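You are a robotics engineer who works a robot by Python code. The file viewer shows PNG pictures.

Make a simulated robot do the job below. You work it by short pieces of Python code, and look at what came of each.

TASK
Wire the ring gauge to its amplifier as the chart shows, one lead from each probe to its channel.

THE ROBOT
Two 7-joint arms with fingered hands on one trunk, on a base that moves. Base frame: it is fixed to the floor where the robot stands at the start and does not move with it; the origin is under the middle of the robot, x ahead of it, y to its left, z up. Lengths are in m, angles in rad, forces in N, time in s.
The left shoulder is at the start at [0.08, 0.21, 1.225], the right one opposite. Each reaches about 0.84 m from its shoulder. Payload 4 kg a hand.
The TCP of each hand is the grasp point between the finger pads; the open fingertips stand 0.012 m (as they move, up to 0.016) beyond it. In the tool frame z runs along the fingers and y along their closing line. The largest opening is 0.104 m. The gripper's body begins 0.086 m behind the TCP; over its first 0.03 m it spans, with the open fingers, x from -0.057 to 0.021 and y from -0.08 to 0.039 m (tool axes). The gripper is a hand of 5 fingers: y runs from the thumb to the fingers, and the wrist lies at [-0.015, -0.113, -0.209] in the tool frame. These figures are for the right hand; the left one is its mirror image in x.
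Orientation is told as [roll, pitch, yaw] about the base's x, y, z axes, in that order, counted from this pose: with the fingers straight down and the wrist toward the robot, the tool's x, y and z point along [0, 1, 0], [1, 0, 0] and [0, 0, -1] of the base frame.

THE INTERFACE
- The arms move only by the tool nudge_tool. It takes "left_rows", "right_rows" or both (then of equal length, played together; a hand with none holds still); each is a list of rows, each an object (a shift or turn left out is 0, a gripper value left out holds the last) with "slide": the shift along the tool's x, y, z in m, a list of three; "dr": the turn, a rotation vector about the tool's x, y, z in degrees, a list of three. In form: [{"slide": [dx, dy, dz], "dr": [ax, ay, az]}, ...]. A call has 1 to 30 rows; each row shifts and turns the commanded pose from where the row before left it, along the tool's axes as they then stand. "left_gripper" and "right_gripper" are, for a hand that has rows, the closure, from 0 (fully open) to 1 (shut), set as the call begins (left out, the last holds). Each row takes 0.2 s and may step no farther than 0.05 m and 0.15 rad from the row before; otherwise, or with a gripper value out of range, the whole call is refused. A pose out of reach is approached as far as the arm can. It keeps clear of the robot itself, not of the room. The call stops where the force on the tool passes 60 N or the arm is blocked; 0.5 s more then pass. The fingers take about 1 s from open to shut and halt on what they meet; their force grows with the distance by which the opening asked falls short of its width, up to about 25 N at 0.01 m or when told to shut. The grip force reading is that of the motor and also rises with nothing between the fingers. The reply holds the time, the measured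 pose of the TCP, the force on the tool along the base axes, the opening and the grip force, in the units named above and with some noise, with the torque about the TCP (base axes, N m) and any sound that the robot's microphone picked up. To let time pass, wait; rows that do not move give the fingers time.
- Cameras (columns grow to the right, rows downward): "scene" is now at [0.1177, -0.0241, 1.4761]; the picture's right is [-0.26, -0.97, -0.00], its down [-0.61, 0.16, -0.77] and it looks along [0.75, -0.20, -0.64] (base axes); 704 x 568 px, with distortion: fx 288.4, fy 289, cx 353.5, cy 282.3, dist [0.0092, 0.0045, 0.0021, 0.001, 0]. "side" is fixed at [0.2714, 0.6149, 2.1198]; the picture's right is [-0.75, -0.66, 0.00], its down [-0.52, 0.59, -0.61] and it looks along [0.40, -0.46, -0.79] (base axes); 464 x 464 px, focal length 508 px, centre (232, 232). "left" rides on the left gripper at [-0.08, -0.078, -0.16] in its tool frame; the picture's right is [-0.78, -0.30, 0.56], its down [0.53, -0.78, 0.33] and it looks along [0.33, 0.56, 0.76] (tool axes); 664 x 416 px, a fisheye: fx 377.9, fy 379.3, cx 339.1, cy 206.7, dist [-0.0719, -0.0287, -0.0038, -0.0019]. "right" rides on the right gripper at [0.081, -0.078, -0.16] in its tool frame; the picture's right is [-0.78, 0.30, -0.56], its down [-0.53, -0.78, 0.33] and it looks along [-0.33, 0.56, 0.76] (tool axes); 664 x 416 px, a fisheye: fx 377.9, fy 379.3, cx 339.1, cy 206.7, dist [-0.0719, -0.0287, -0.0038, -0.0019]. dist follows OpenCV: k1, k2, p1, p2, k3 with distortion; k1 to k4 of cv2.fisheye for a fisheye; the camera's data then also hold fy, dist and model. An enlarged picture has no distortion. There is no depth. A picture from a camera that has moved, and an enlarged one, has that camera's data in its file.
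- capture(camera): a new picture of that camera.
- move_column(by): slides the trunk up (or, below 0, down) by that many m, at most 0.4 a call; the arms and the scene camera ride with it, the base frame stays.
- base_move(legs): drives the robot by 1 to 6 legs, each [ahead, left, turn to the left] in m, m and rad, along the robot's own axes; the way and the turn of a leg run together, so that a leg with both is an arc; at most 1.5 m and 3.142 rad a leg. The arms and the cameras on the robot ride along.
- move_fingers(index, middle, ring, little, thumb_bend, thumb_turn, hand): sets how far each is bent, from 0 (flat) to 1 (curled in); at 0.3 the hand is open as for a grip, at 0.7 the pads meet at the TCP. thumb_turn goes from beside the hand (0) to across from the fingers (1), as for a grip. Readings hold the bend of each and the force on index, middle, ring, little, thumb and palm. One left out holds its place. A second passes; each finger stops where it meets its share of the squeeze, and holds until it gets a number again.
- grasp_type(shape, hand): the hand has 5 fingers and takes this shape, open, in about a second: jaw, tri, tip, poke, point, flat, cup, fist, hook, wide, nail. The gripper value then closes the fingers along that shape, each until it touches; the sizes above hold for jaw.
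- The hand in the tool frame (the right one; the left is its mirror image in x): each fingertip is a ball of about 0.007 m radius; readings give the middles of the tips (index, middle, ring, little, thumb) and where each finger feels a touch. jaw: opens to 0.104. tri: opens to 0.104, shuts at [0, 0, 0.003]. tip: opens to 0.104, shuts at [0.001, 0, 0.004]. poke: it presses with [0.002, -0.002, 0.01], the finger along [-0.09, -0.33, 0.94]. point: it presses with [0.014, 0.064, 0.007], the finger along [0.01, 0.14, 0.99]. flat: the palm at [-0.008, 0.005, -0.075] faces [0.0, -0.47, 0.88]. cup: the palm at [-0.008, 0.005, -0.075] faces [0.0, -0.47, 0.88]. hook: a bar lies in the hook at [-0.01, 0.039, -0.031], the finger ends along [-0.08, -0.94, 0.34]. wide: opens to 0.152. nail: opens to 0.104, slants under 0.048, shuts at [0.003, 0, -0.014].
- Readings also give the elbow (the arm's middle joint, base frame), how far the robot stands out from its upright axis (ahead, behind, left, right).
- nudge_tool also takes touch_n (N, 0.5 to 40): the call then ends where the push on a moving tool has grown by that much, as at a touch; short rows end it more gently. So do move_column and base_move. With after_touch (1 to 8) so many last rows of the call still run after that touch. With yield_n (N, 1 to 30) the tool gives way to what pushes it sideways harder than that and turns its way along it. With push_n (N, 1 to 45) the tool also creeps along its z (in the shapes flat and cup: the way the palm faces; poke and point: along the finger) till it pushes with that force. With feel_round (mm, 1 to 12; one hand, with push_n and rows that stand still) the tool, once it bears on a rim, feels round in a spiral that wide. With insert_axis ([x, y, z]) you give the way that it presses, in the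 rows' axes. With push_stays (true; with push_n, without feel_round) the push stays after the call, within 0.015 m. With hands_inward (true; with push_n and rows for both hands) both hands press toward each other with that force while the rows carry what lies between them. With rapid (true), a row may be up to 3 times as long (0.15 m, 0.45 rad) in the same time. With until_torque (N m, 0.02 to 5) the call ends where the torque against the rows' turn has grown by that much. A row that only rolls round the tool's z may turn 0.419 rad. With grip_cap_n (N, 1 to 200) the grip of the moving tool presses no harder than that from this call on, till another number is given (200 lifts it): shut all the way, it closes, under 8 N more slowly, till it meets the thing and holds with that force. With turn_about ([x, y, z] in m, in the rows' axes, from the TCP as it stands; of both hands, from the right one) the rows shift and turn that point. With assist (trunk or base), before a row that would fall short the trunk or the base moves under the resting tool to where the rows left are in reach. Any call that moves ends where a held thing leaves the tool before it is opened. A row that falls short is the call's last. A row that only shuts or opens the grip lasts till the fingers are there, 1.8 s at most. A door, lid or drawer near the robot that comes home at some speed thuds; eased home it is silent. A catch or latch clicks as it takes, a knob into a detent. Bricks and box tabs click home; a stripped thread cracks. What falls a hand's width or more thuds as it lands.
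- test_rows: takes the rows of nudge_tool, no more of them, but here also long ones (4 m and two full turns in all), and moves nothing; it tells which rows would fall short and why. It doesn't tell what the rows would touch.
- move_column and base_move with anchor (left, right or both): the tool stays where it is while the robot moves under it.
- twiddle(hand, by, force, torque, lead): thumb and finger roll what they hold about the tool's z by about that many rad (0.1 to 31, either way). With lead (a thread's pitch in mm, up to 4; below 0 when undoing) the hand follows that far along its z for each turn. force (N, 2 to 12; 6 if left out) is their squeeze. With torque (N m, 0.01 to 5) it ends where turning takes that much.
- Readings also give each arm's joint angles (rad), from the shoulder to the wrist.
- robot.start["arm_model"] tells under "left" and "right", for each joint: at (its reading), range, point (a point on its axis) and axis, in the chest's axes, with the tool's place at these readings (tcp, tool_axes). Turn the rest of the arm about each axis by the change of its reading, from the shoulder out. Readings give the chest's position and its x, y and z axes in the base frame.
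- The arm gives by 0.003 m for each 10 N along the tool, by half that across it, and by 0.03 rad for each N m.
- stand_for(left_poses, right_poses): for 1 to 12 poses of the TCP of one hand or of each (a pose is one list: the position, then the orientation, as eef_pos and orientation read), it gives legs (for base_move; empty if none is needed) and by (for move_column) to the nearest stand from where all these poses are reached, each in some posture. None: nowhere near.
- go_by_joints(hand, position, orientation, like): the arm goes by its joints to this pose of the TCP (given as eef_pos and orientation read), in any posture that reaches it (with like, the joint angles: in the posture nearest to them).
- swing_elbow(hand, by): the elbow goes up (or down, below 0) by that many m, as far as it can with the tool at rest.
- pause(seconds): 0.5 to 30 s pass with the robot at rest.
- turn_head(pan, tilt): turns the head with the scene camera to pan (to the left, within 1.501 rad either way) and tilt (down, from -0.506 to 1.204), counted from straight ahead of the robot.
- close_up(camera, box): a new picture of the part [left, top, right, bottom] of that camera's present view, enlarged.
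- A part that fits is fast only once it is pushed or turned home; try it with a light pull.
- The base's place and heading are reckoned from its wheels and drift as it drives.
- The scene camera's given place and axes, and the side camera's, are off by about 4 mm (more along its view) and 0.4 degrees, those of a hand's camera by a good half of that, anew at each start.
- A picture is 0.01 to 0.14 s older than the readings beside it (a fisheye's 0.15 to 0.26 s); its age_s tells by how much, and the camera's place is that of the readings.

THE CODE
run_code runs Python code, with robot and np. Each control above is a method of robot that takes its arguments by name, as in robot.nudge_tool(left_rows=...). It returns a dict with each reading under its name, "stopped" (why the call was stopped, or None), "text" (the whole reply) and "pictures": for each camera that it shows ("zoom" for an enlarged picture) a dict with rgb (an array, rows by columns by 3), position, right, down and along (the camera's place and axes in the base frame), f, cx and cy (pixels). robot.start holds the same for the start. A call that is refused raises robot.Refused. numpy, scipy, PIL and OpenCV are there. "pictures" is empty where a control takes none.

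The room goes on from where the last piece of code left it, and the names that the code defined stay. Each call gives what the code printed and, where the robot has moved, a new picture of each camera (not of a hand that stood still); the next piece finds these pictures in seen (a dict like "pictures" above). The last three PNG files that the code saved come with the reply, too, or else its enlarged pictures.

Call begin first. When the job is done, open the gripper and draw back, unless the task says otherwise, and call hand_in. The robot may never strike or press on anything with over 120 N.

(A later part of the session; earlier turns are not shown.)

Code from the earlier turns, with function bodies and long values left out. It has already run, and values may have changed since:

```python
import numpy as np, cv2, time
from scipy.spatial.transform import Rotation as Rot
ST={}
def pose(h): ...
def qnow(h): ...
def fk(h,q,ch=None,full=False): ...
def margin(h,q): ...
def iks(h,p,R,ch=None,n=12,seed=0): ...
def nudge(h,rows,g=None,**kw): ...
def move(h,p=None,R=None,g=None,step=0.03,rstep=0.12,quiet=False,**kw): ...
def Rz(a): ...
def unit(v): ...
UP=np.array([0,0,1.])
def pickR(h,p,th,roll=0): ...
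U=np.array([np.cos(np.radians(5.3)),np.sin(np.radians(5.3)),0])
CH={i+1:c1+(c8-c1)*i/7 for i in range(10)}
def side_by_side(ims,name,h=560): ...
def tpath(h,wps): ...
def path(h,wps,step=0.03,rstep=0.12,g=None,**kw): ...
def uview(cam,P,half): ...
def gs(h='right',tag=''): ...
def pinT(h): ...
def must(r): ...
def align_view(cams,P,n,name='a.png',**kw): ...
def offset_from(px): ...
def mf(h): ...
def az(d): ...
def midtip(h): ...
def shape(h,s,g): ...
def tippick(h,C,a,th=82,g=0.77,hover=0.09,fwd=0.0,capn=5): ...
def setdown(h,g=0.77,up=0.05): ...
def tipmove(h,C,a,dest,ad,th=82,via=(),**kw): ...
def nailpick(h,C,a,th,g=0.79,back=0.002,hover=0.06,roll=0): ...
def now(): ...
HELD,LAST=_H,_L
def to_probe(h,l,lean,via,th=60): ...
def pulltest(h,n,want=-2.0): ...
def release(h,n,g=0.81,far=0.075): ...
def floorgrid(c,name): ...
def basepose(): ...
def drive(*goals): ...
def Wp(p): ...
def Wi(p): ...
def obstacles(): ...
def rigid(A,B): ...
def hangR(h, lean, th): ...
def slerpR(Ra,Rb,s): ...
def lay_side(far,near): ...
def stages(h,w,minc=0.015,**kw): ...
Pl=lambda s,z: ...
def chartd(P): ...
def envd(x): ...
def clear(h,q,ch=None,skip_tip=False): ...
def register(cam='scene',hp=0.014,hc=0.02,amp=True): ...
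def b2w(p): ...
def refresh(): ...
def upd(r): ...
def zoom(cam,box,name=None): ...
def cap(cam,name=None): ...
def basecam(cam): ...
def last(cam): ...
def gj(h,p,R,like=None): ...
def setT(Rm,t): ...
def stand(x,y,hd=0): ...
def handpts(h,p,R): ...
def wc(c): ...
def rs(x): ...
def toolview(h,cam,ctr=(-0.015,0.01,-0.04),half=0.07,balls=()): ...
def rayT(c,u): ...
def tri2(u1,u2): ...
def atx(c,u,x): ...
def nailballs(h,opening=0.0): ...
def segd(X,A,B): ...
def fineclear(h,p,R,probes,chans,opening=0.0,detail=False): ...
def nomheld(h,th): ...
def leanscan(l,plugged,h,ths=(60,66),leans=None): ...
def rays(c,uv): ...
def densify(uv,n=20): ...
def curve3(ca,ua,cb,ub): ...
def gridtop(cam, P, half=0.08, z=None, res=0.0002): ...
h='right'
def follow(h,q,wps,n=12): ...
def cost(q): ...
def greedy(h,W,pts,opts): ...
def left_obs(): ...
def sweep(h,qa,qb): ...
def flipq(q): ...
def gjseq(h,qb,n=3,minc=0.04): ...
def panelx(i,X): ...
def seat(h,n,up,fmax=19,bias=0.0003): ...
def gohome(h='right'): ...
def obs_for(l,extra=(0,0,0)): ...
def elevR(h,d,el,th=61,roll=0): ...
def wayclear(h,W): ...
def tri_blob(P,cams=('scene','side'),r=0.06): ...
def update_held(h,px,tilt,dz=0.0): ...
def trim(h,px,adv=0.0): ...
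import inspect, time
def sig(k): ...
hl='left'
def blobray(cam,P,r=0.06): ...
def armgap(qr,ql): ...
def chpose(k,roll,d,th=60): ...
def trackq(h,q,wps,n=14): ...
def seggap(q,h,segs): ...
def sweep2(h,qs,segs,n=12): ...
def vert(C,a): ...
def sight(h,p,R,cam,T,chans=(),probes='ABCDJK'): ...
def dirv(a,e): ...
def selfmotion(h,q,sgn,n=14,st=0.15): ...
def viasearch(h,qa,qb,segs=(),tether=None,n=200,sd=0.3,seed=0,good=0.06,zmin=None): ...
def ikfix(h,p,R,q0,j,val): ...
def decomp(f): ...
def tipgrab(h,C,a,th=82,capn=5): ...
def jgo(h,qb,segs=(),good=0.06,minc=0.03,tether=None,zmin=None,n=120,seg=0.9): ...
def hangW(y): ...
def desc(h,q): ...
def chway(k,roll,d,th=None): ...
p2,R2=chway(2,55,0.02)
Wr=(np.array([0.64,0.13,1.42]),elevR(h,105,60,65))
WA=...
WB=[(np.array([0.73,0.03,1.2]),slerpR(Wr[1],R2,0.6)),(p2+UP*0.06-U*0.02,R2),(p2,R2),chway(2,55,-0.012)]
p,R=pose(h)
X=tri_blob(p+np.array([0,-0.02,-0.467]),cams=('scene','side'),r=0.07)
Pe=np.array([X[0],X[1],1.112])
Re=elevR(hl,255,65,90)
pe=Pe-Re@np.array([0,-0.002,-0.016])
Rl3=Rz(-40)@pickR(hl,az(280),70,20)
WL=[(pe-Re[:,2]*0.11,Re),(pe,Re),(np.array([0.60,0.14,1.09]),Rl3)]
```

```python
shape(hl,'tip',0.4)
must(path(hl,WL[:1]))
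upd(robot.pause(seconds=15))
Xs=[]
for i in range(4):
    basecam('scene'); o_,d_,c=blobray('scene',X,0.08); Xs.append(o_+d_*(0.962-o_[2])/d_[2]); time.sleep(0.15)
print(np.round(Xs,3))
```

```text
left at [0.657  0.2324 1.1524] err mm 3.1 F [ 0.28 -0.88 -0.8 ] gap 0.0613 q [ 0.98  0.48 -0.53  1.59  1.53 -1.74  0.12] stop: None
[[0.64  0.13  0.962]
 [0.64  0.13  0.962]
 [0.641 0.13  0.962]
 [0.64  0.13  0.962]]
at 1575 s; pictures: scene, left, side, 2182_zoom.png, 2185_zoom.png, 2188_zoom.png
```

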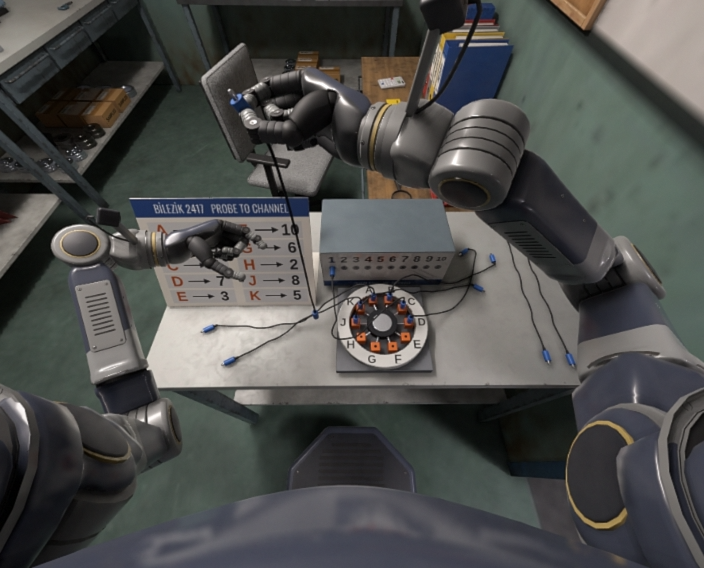

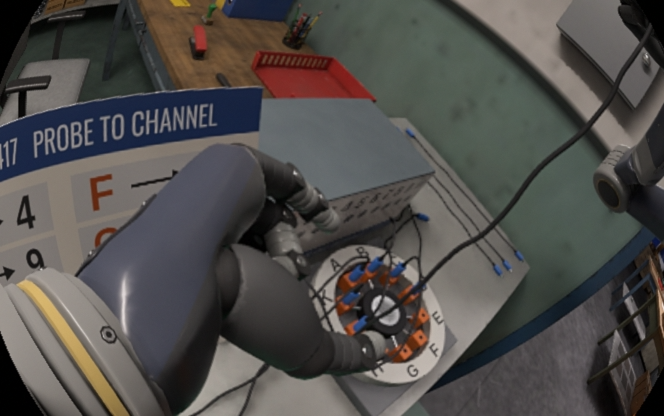

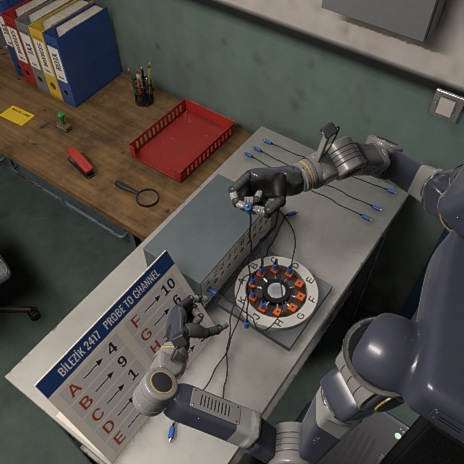

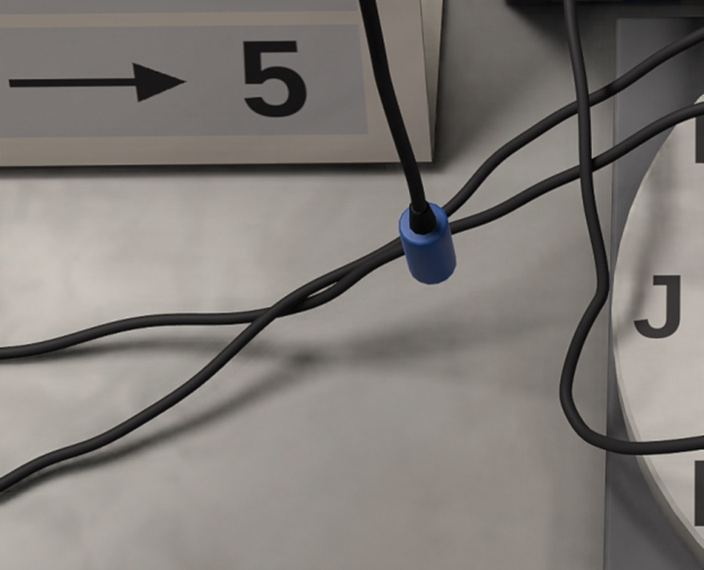

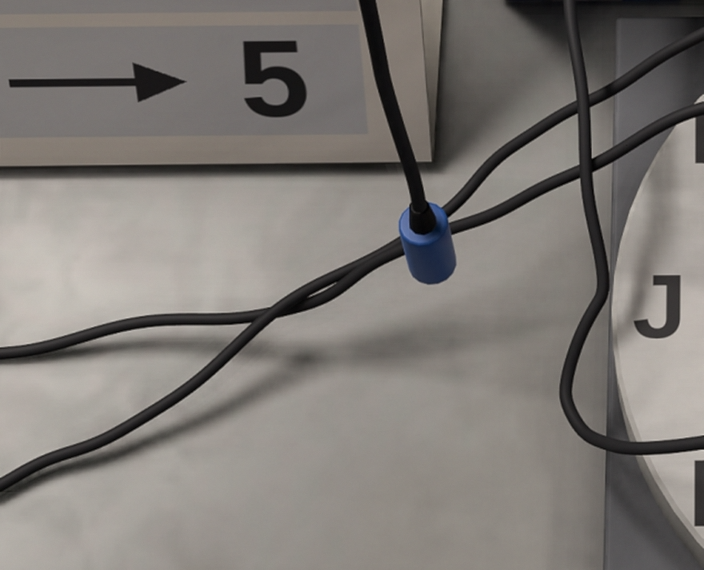

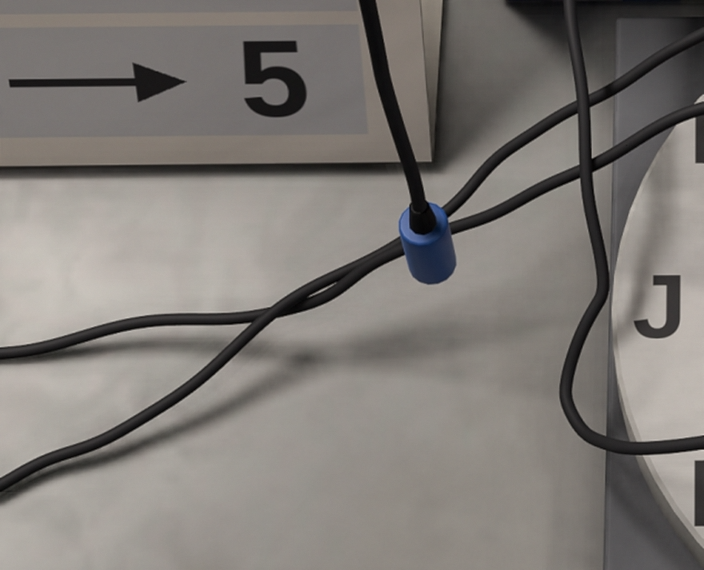

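```python
Pe=np.array([0.635,0.146,1.108]); pe=Pe-Re@np.array([0,-0.002,-0.026])
must(path(hl,[(pe,Re)],step=0.012))
upd(robot.pause(seconds=2))
nudge(hl,[{}]*7,g=1.0,grip_cap_n=6); gs(hl)
basecam('left'); basecam('scene'); basecam('side')
side_by_side([uview(c,pose(hl)[0],0.05) for c in ('left','scene','side')],'v.png')
```

```text
left at [0.6295 0.1248 1.097 ] err mm 2.4 F [-0.81  0.13  0.4 ] gap 0.0613 q [ 0.91  0.12 -0.62  1.78  1.3  -1.61  0.04] stop: None
 gap 0.0 f [0.0, 0.0, 0.1, 0.0, 0.1, 0.1] tips [-0.0032  0.0032  0.0046] [-0.0001 -0.0052  0.0026] touch None
at 1588 s; pictures: scene, left, side, v.png
```

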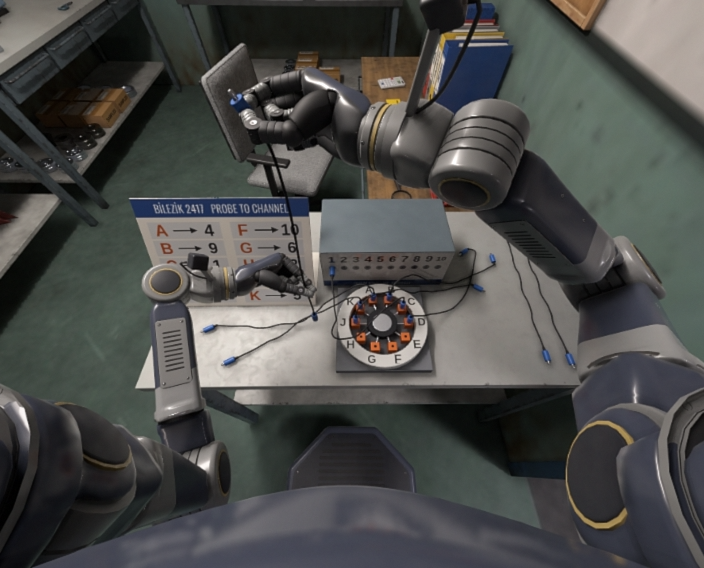

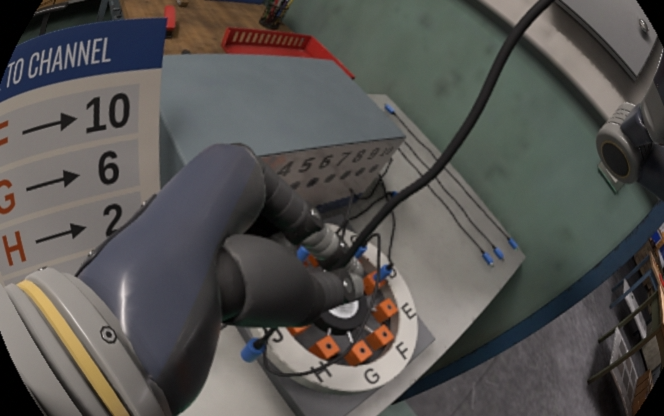

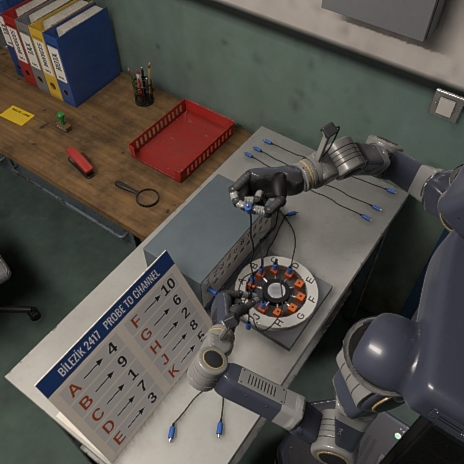

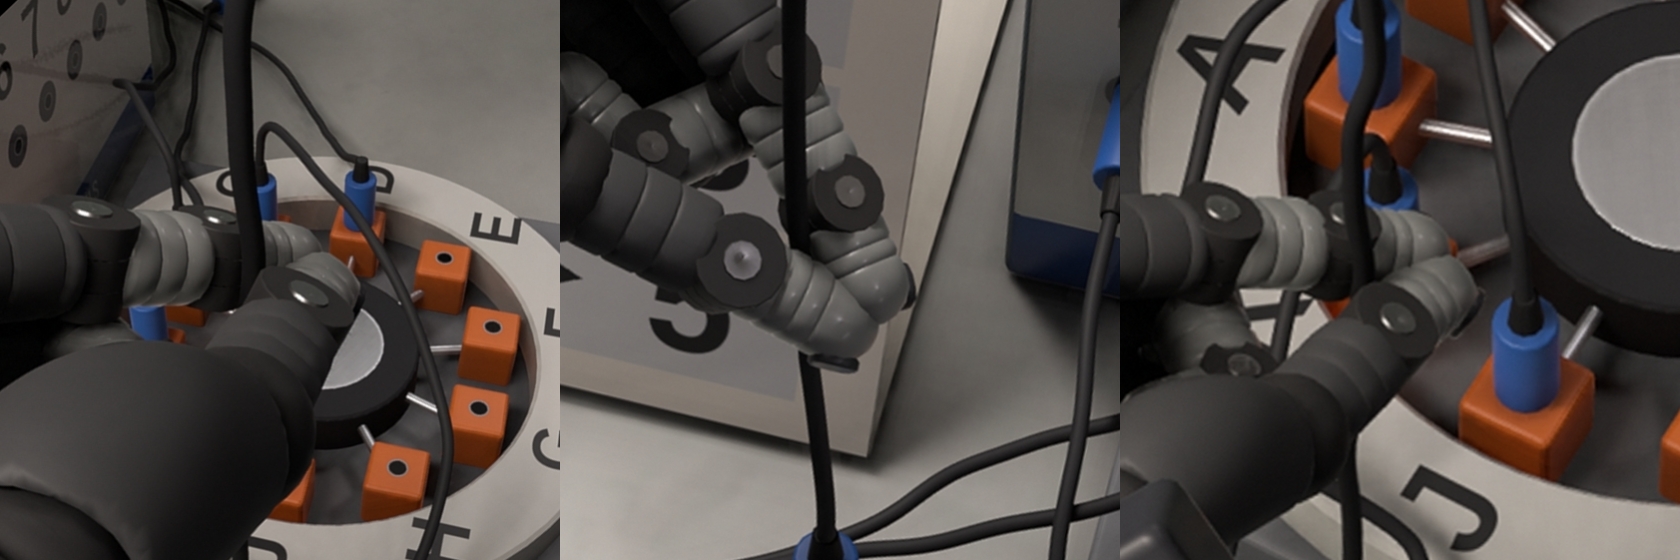

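```python
p,R=pose(hl); eye=np.array([0,-0.002,-0.013]); E0=p+R@eye
Re2=elevR(hl,250,35,90)
must(path(hl,[(E0+np.array([-0.01,0.005,0.0])-Re2@eye,Re2)],step=0.01,rstep=0.06,touch_n=3))
Ra=pose(h)[1]
W=[(np.array([0.68,0.03,1.375]),slerpR(Ra,R2,0.2)),(np.array([0.725,-0.03,1.25]),slerpR(Ra,R2,0.55)),(np.array([0.73,0.0,1.12]),slerpR(Ra,R2,0.9))]
print(tpath(h,W+WB[1:]))
must(path(h,W,step=0.015,rstep=0.08,touch_n=3)); gs(h)
upd(robot.pause(seconds=1))
X=tri_blob(np.array([0.625,0.15,0.95]),cams=('scene','left'),r=0.07)
```

```text
left at [0.6189 0.1346 1.0924] err mm 1.5 F [ 0.43 -0.36  0.5 ] gap 0.0 q [ 0.88  0.23 -0.76  2.03  0.94 -1.68  0.04] stop: None
every row is in reach
right at [0.7311 0.0004 1.1202] err mm 1.2 F [ 0.46 -0.66 -1.  ] gap 0.0075 q [ 0.74  0.98 -1.35  1.94  0.87 -1.47  2.8 ] stop: None
 gap 0.0075 f [5.9, 0.0, 0.1, 0.0, 5.8, 0.0] tips [ 0.0043  0.0099 -0.0139] [ 0.0032 -0.0145 -0.0148] touch [[0.0029, 0.0045, -0.0128], None, None, None, [0.0022, -0.0084, -0.0135]] 
blob [0.6384 0.1518 0.9554] miss mm [np.float64(1.2), np.float64(1.2)]
at 1610 s; pictures: scene, right, left, side, 2212_zoom.png, 2215_zoom.png
```

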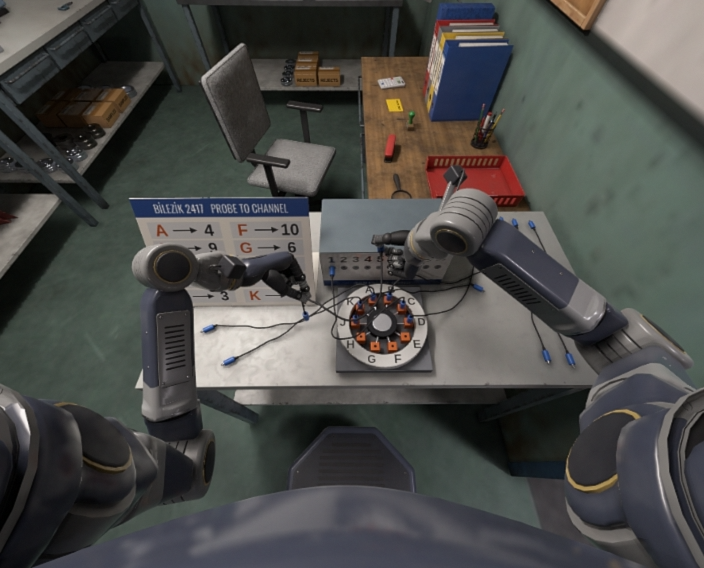

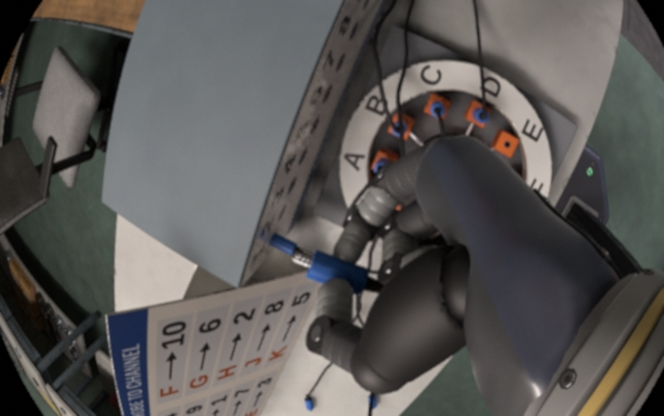

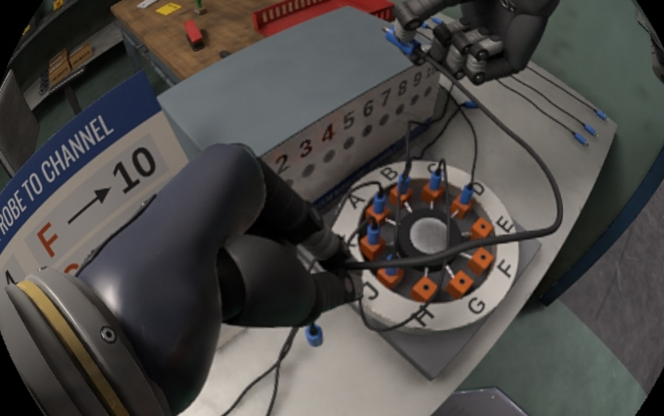

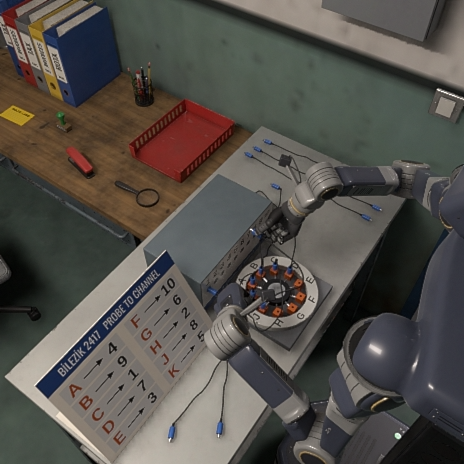

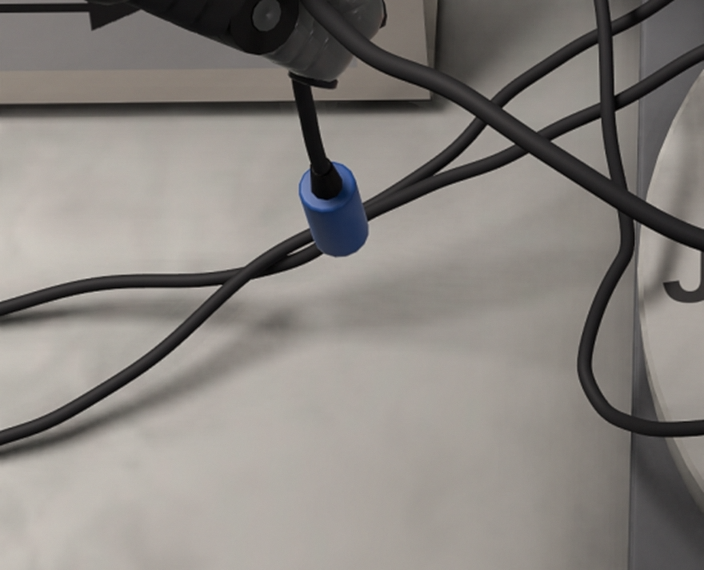

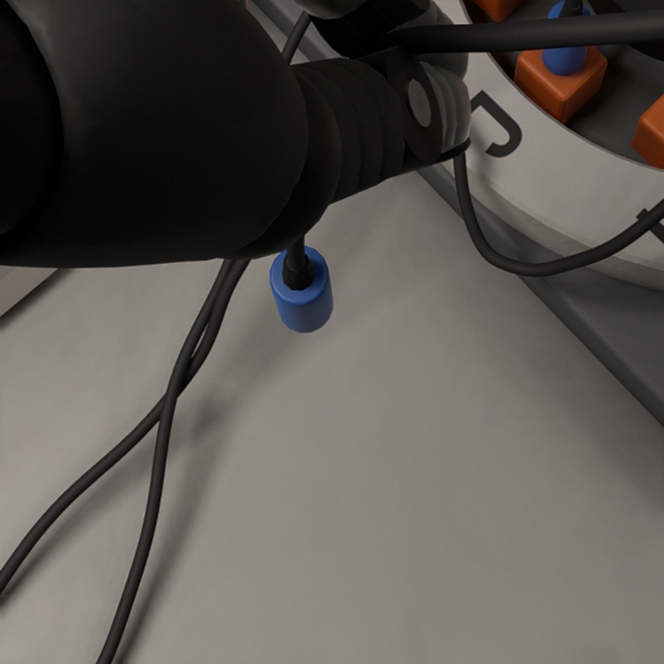

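```python
p,R=pose(hl); must(path(hl,[(p+np.array([-0.035,0.005,0.0]),R)],step=0.008,touch_n=3))
HELD[h]=(np.array([0.003,-0.0015,-0.0135]),unit(np.array([0.92,-0.06,0.39])))
p2,R2=chway(2,55,0.02)
W=[(p2+UP*0.07-U*0.015,R2),(p2,R2)]
print(tpath(h,W+[chway(2,55,-0.012)]), [fineclear(h,*w,'ABCDJK',[1]) for w in W+[chway(2,55,-0.0093)]])
must(path(h,W,step=0.01,rstep=0.06,touch_n=3)); gs(h)
basecam('side'); basecam('right'); basecam('left')
side_by_side([uview(c,CH[2]-U*0.03,0.07) for c in ('side','left')],'v.png')
align_view(['right','side'],CH[2],-U)
```

```text
left at [0.5837 0.1377 1.0914] err mm 1.6 F [0.16 0.52 0.8 ] gap 0.0 q [ 0.96  0.1  -0.73  2.14  0.91 -1.78 -0.03] stop: None
every row is in reach [(0.0498, 'amp', 0), (0.0035, 'K', 2), (0.0055, 'amp', 0)]
right at [0.7533 0.0847 0.9435] err mm 9.3 F [-0.16  0.69  1.6 ] gap 0.0069 q [ 0.32  0.64 -1.2   1.38  0.56 -1.26  2.73] stop: stopped in row 23 (right hand): the force on the tool changed by as much as was asked; the commanded pose now lies on the row's line, as far along as the tool got
Traceback (most recent call last):
  File "code278", line 6, in <module>
    must(path(h,W,step=0.01,rstep=0.06,touch_n=3)); gs(h)
    ~~~~^^^^^^^^^^^^^^^^^^^^^^^^^^^^^^^^^^^^^^^^^^
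Stop: stopped in row 23 (right hand): the force on the tool changed by as much as was asked; the commanded pose now lies on the row's line, as far along as the tool got
at 1621 s; pictures: scene, right, left, side
```

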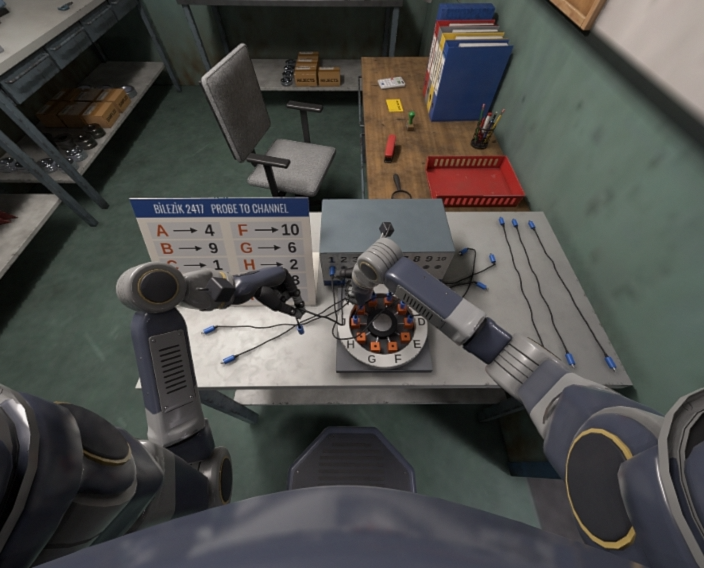

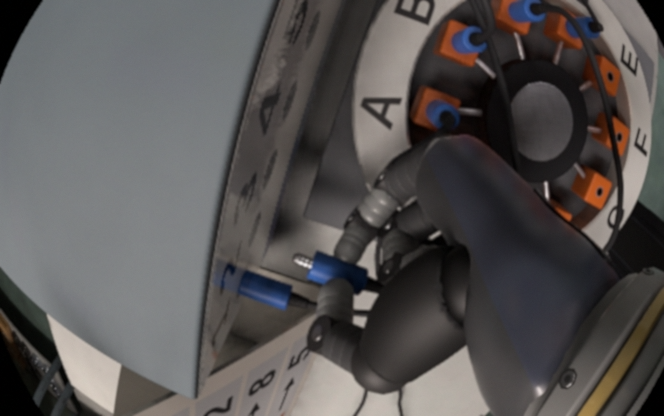

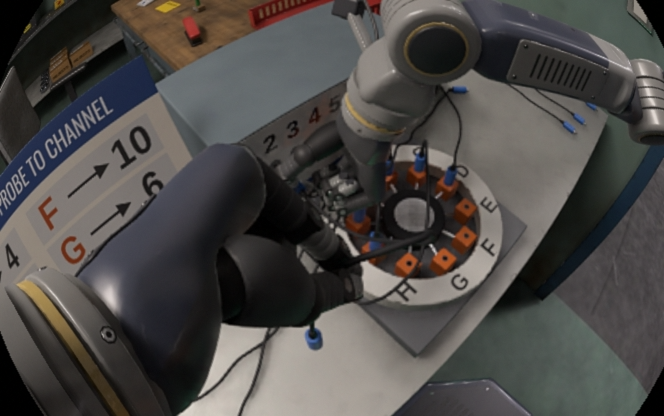

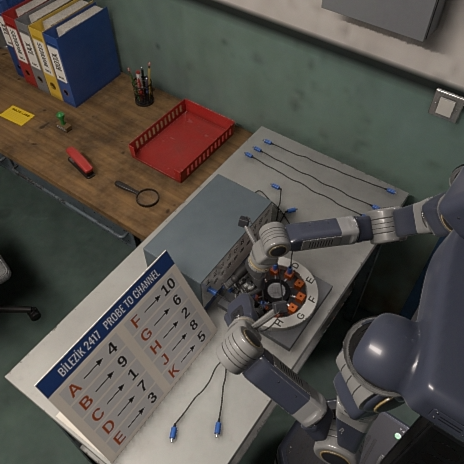

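```python
gs(h); print(mf(h), ST[h+'_moment'] if h+'_moment' in ST else '')
basecam('side'); basecam('right'); basecam('left'); basecam('scene')
side_by_side([uview(c,CH[2]-U*0.05,0.06) for c in ('side','left','scene')],'v.png')
align_view(['right','side'],CH[2],-U)
for ro in (30,40,50,55,60):
    print(ro,[fineclear(h,*chway(2,ro,d),'ABCDJK',[1],0.0,True) for d in (0.012,0.005,-0.0093)])
```

```text
gap 0.0069 f [9.1, 0.0, 0.1, 0.1, 8.9, 0.1] tips [ 0.0028  0.0087 -0.0128] [ 0.0034 -0.0141 -0.0148] touch [[0.0038, 0.0051, -0.0118], None, None, None, [0.0032, -0.0085, -0.0128]] stopped in row 23 (right hand): the force on the tool changed by as much as was asked; the commanded pose now lies on the row's line, as far along as the tool got
[-0.16  0.69  1.6 ] [-0.08, 0.03, -0.02]
panel width 641 20 px/mm; e [array([-0.089 ,  0.8688,  0.4871]), array([-0.0913,  0.8908, -0.4452])]
30 [[(0.0111, 1, 4), (0.021, 'K', 2), (0.0268, 'amp', 0), (0.0293, 'A', 0)], [(0.0085, 1, 4), (0.0198, 'amp', 0), (0.0233, 'K', 3), (0.0328, 'A', 1)], [(0.0055, 'amp', 0), (0.0071, 1, 4), (0.03, 'K', 3), (0.0382, 'ring', 2)]]
40 [[(0.0149, 1, 4), (0.0173, 'K', 2), (0.0236, 'A', 1), (0.0268, 'amp', 0)], [(0.0122, 1, 4), (0.0195, 'K', 3), (0.0198, 'amp', 0), (0.0247, 'A', 1)], [(0.0055, 'amp', 0), (0.0112, 1, 4), (0.0252, 'K', 3), (0.0292, 'A', 1)]]
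50 [[(0.0113, 'K', 2), (0.0132, 'A', 1), (0.0175, 1, 4), (0.0201, 'ring', 0)], [(0.0137, 'A', 1), (0.0139, 'K', 3), (0.0151, 1, 4), (0.0198, 'amp', 0)], [(0.0055, 'amp', 0), (0.0142, 1, 4), (0.0198, 'A', 1), (0.0202, 'K', 3)]]
55 [[(0.0081, 'A', 1), (0.0087, 'K', 2), (0.0164, 'ring', 0), (0.0186, 1, 4)], [(0.0087, 'A', 1), (0.011, 'K', 3), (0.0163, 1, 4), (0.0181, 'ring', 0)], [(0.0055, 'amp', 0), (0.0156, 1, 4), (0.0159, 'A', 1), (0.0174, 'K', 3)]]
60 [[(0.0039, 'A', 1), (0.0064, 'K', 2), (0.013, 'ring', 0), (0.0193, 1, 4)], [(0.0046, 'A', 1), (0.0082, 'K', 3), (0.0152, 'ring', 0), (0.0171, 1, 4)], [(0.0055, 'amp', 0), (0.013, 'A', 1), (0.0142, 'K', 3), (0.0164, 1, 4)]]
at 1621 s; pictures: v.png, a.png
```

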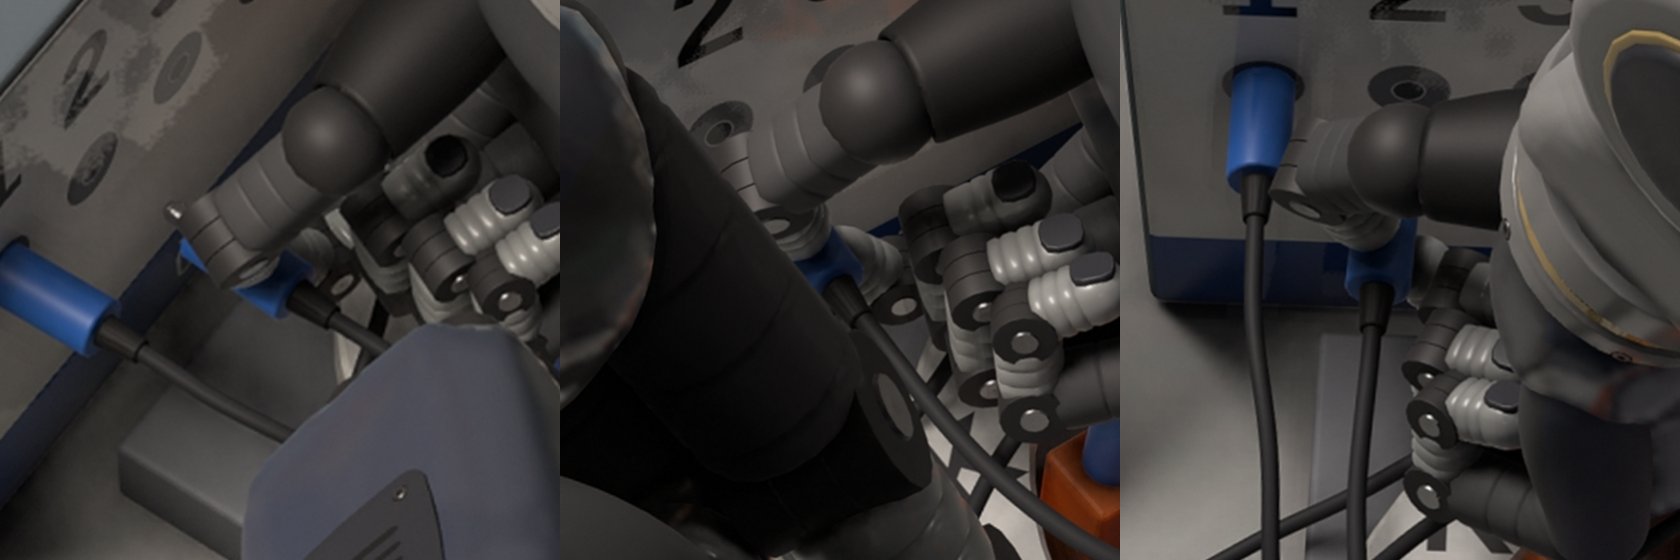

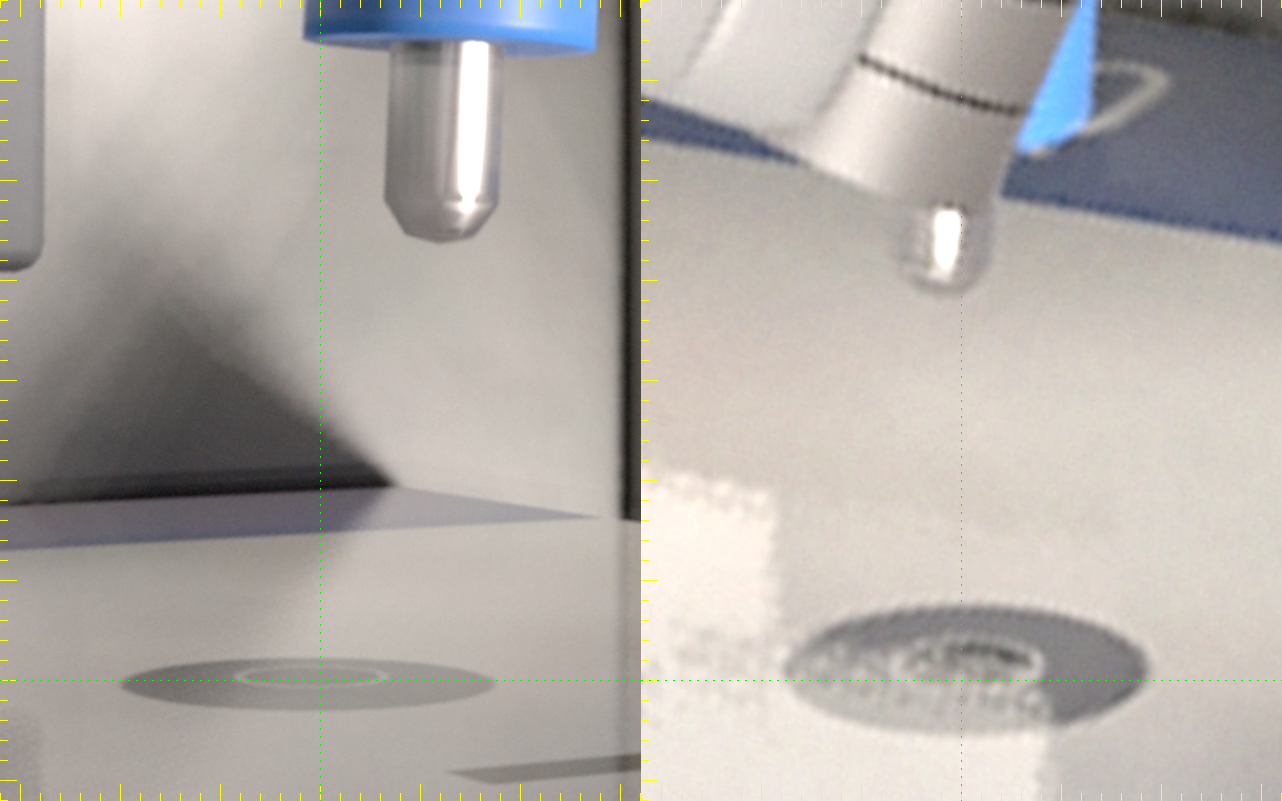

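```python
update_held(h,[130,-22],(-3.0,-3.2),dz=0.0215)
p2,R2=chway(2,38,0.012)
W=[(p2+UP*0.012-U*0.004,R2),(p2,R2)]
print(tpath(h,W+[chway(2,38,-0.012)]), [fineclear(h,*w,'ABCDJK',[1]) for w in W+[chway(2,38,-0.0093)]])
must(path(h,W,step=0.005,rstep=0.05,touch_n=4)); move(h,p2,R2); gs(h)
basecam('side'); basecam('right')
align_view(['right','side'],CH[2],-U)
```

```text
held (array([ 0.0037, -0.003 , -0.0104]), array([ 0.942 , -0.0335,  0.3341])) theta 70.5
every row is in reach [(0.0246, 'K', 2), (0.0172, 'K', 3), (0.0064, 'amp', 0)]
right at [0.7635 0.0786 0.9345] err mm 1.1 F [-0.24 -0.72 -0.1 ] gap 0.006 q [ 0.13  0.79 -1.23  1.24  0.52 -1.43  2.77] stop: None
right at [0.7643 0.0782 0.9331] err mm 1.5 deg 0.3 F [0.86 0.48 0.9 ] stop: None
 gap 0.006 f [7.0, 0.0, 0.1, 0.0, 6.9, 0.0] tips [ 0.0042  0.0087 -0.0137] [ 0.0034 -0.0136 -0.015 ] touch [[0.0028, 0.0049, -0.0116], None, None, None, [0.0025, -0.0088, -0.013]] 
panel width 641 20 px/mm; e [array([-0.0985,  0.9619,  0.2549]), array([-0.0913,  0.8908, -0.4452])]
at 1624 s; pictures: scene, right, side, a.png
```

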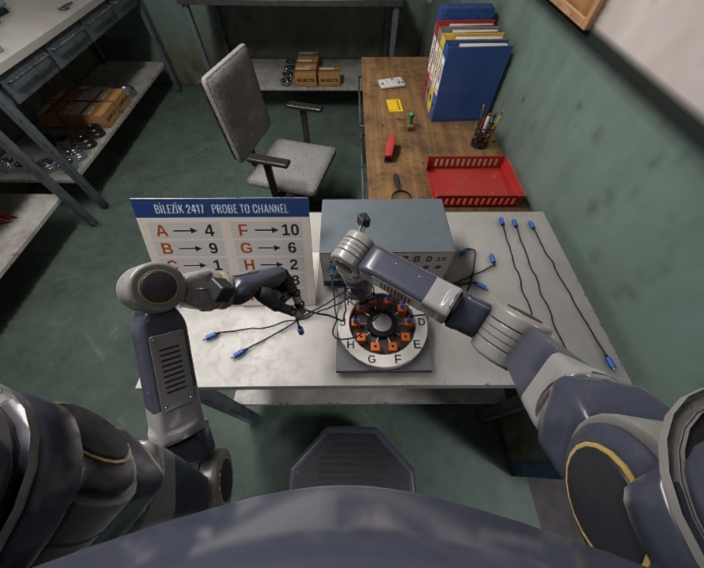

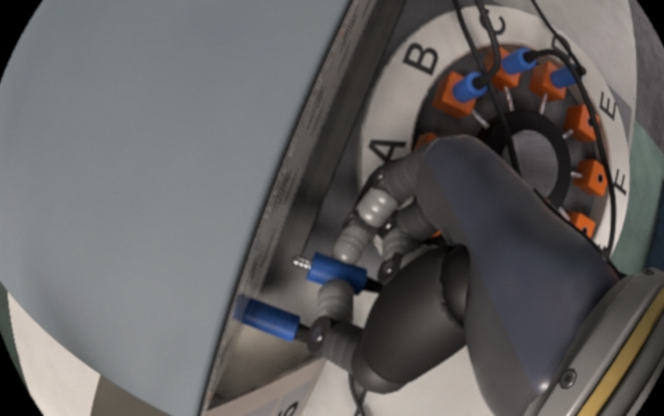

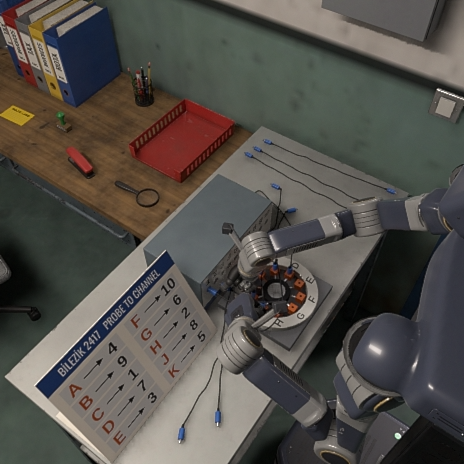

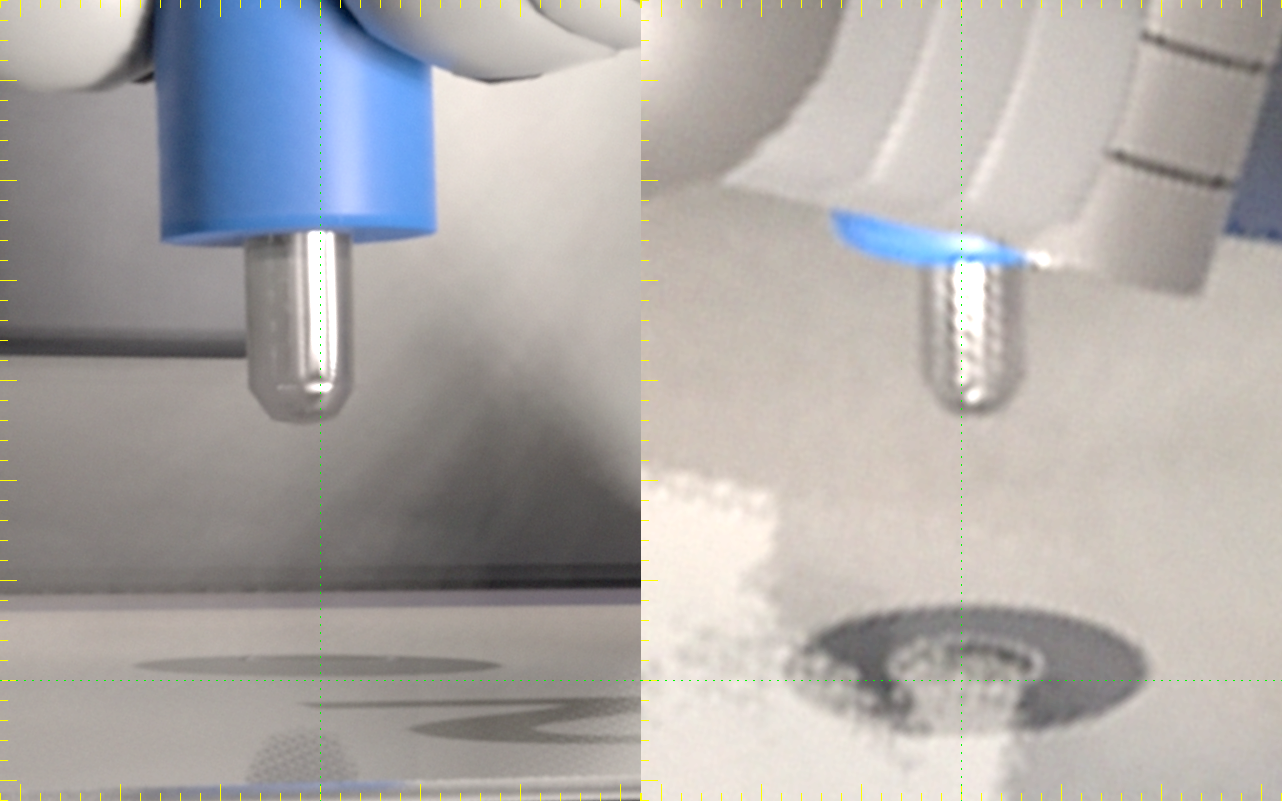

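```python
def cor2(h,px,tilt,adv=0.0):
    # relative correction, added to the commanded pose
    n=LAST['n']; A=np.array(LAST['es']+[n]); tl=np.linalg.lstsq(A,np.r_[np.tan(np.radians(tilt)),0],rcond=None)[0]
    p,R=pose(h); a=unit(-n+tl); w=np.cross(a,-n); dR=Rot.from_rotvec(w).as_matrix()
    tipv=R@pinT(h); d=-offset_from(px)-n*adv+tipv-dR@tipv
    print('shift mm',np.round(d*1e3,2),'turn',np.round(np.degrees(w),1))
    k=max(1,int(np.ceil(max(np.linalg.norm(d)/0.004,np.linalg.norm(w)/0.04))))
    return nudge(h,[{'slide':[float(x) for x in R.T@d/k],'dr':[float(x) for x in np.degrees(R.T@w)/k]}]*k+[{},{}])
from scipy.spatial.transform import Rotation as Rot
cor2(h,[-17,8],(1.2,0.7),adv=0.004)
basecam('side'); basecam('right')
align_view(['right','side'],CH[2],-U)
```

```text
shift mm [3.87 1.24 1.98] turn [-0.1  0.6 -1.1]
panel width 641 20 px/mm; e [array([-0.0986,  0.9626,  0.2523]), array([-0.0913,  0.8908, -0.4452])]
at 1625 s; pictures: scene, right, side, a.png
```

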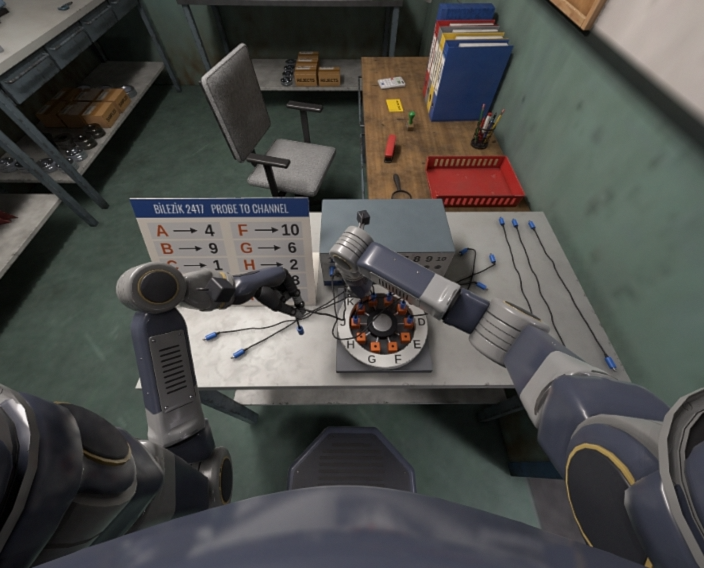

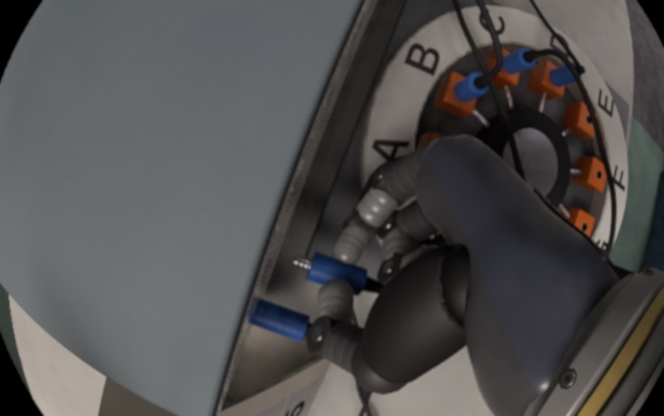

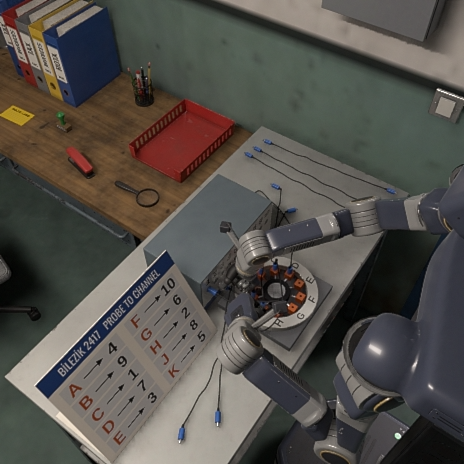

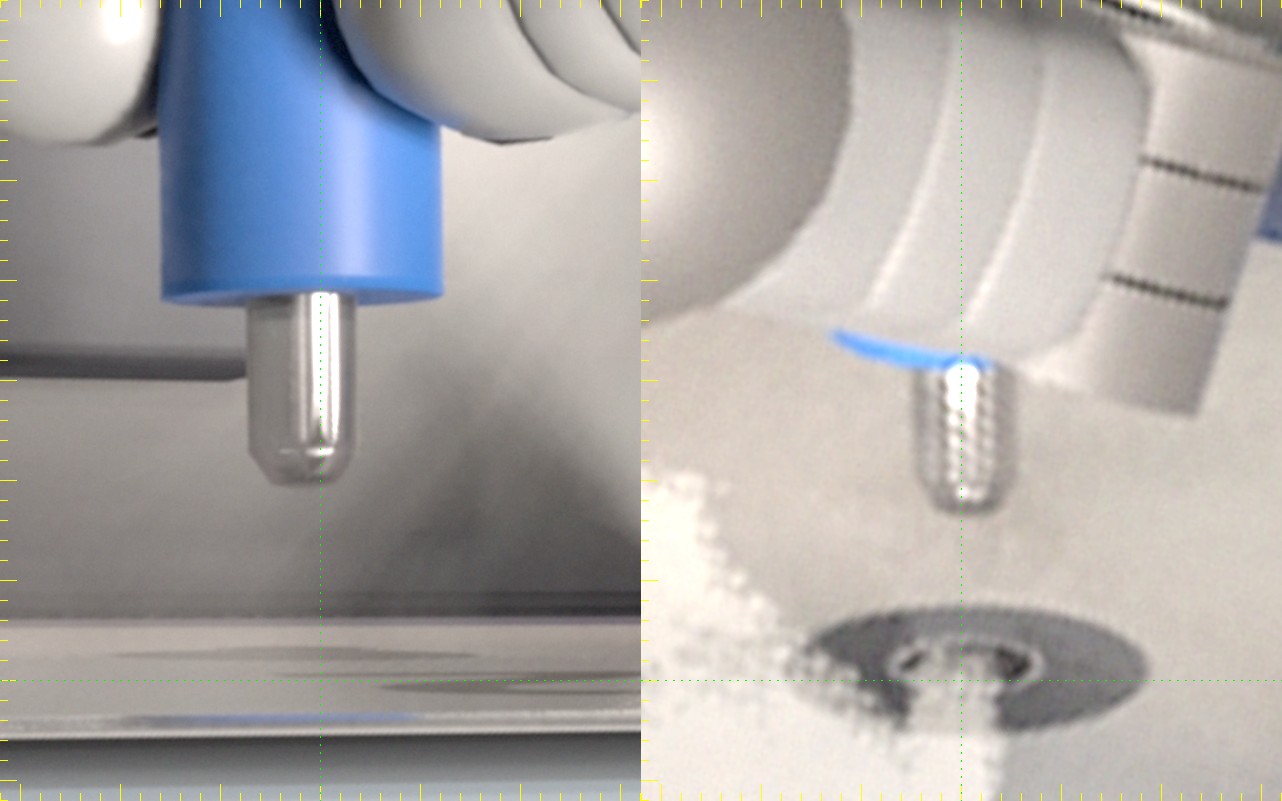

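```python
cor2(h,[8,1],(0.2,0.6))
ok=seat(h,-U,0.0078)
basecam('side'); basecam('right')
align_view(['right','side'],CH[2],-U); gs(h)
```

```text
shift mm [ 0.16 -0.13 -0.71] turn [ 0.1 -0.6 -0.4]
  depth 2.6 push 1.8 side 0.7 (thumb 0.6) grip [9.6, 8.2] 
  depth 2.5 push 2.9 side 0.2 (thumb -0.1) grip [18.4, 18.0] 
  depth 5.0 push 5.4 side 0.1 (thumb 0.0) grip [19.2, 18.0] 
  depth 5.3 push 5.9 side 0.6 (thumb 0.4) grip [19.2, 18.0] 
  depth 7.0 push 7.8 side 0.5 (thumb 0.5) grip [19.9, 18.3] 
  depth 6.7 push 9.5 side 0.9 (thumb 0.6) grip [20.4, 18.5] 
   HEARD snap
  depth 11.2 push 7.9 side 1.6 (thumb 1.5) grip [20.7, 18.6] 
  depth 11.7 push 9.4 side 2.1 (thumb 2.1) grip [21.1, 17.8] 
  depth 12.3 push 12.8 side 2.2 (thumb 2.2) grip [21.6, 18.5] 
snap True
panel width 641 20 px/mm; e [array([-0.0988,  0.9647,  0.2441]), array([-0.0913,  0.8908, -0.4452])]
 gap 0.0053 f [21.0, 0.0, 0.0, 0.1, 19.9, 0.0] tips [ 0.0033  0.0094 -0.0136] [-0.0006 -0.013  -0.0151] touch [[0.0014, 0.0051, -0.0106], None, None, None, [0.0025, -0.0081, -0.0111]]
at 1640 s; pictures: scene, right, side, a.png
```

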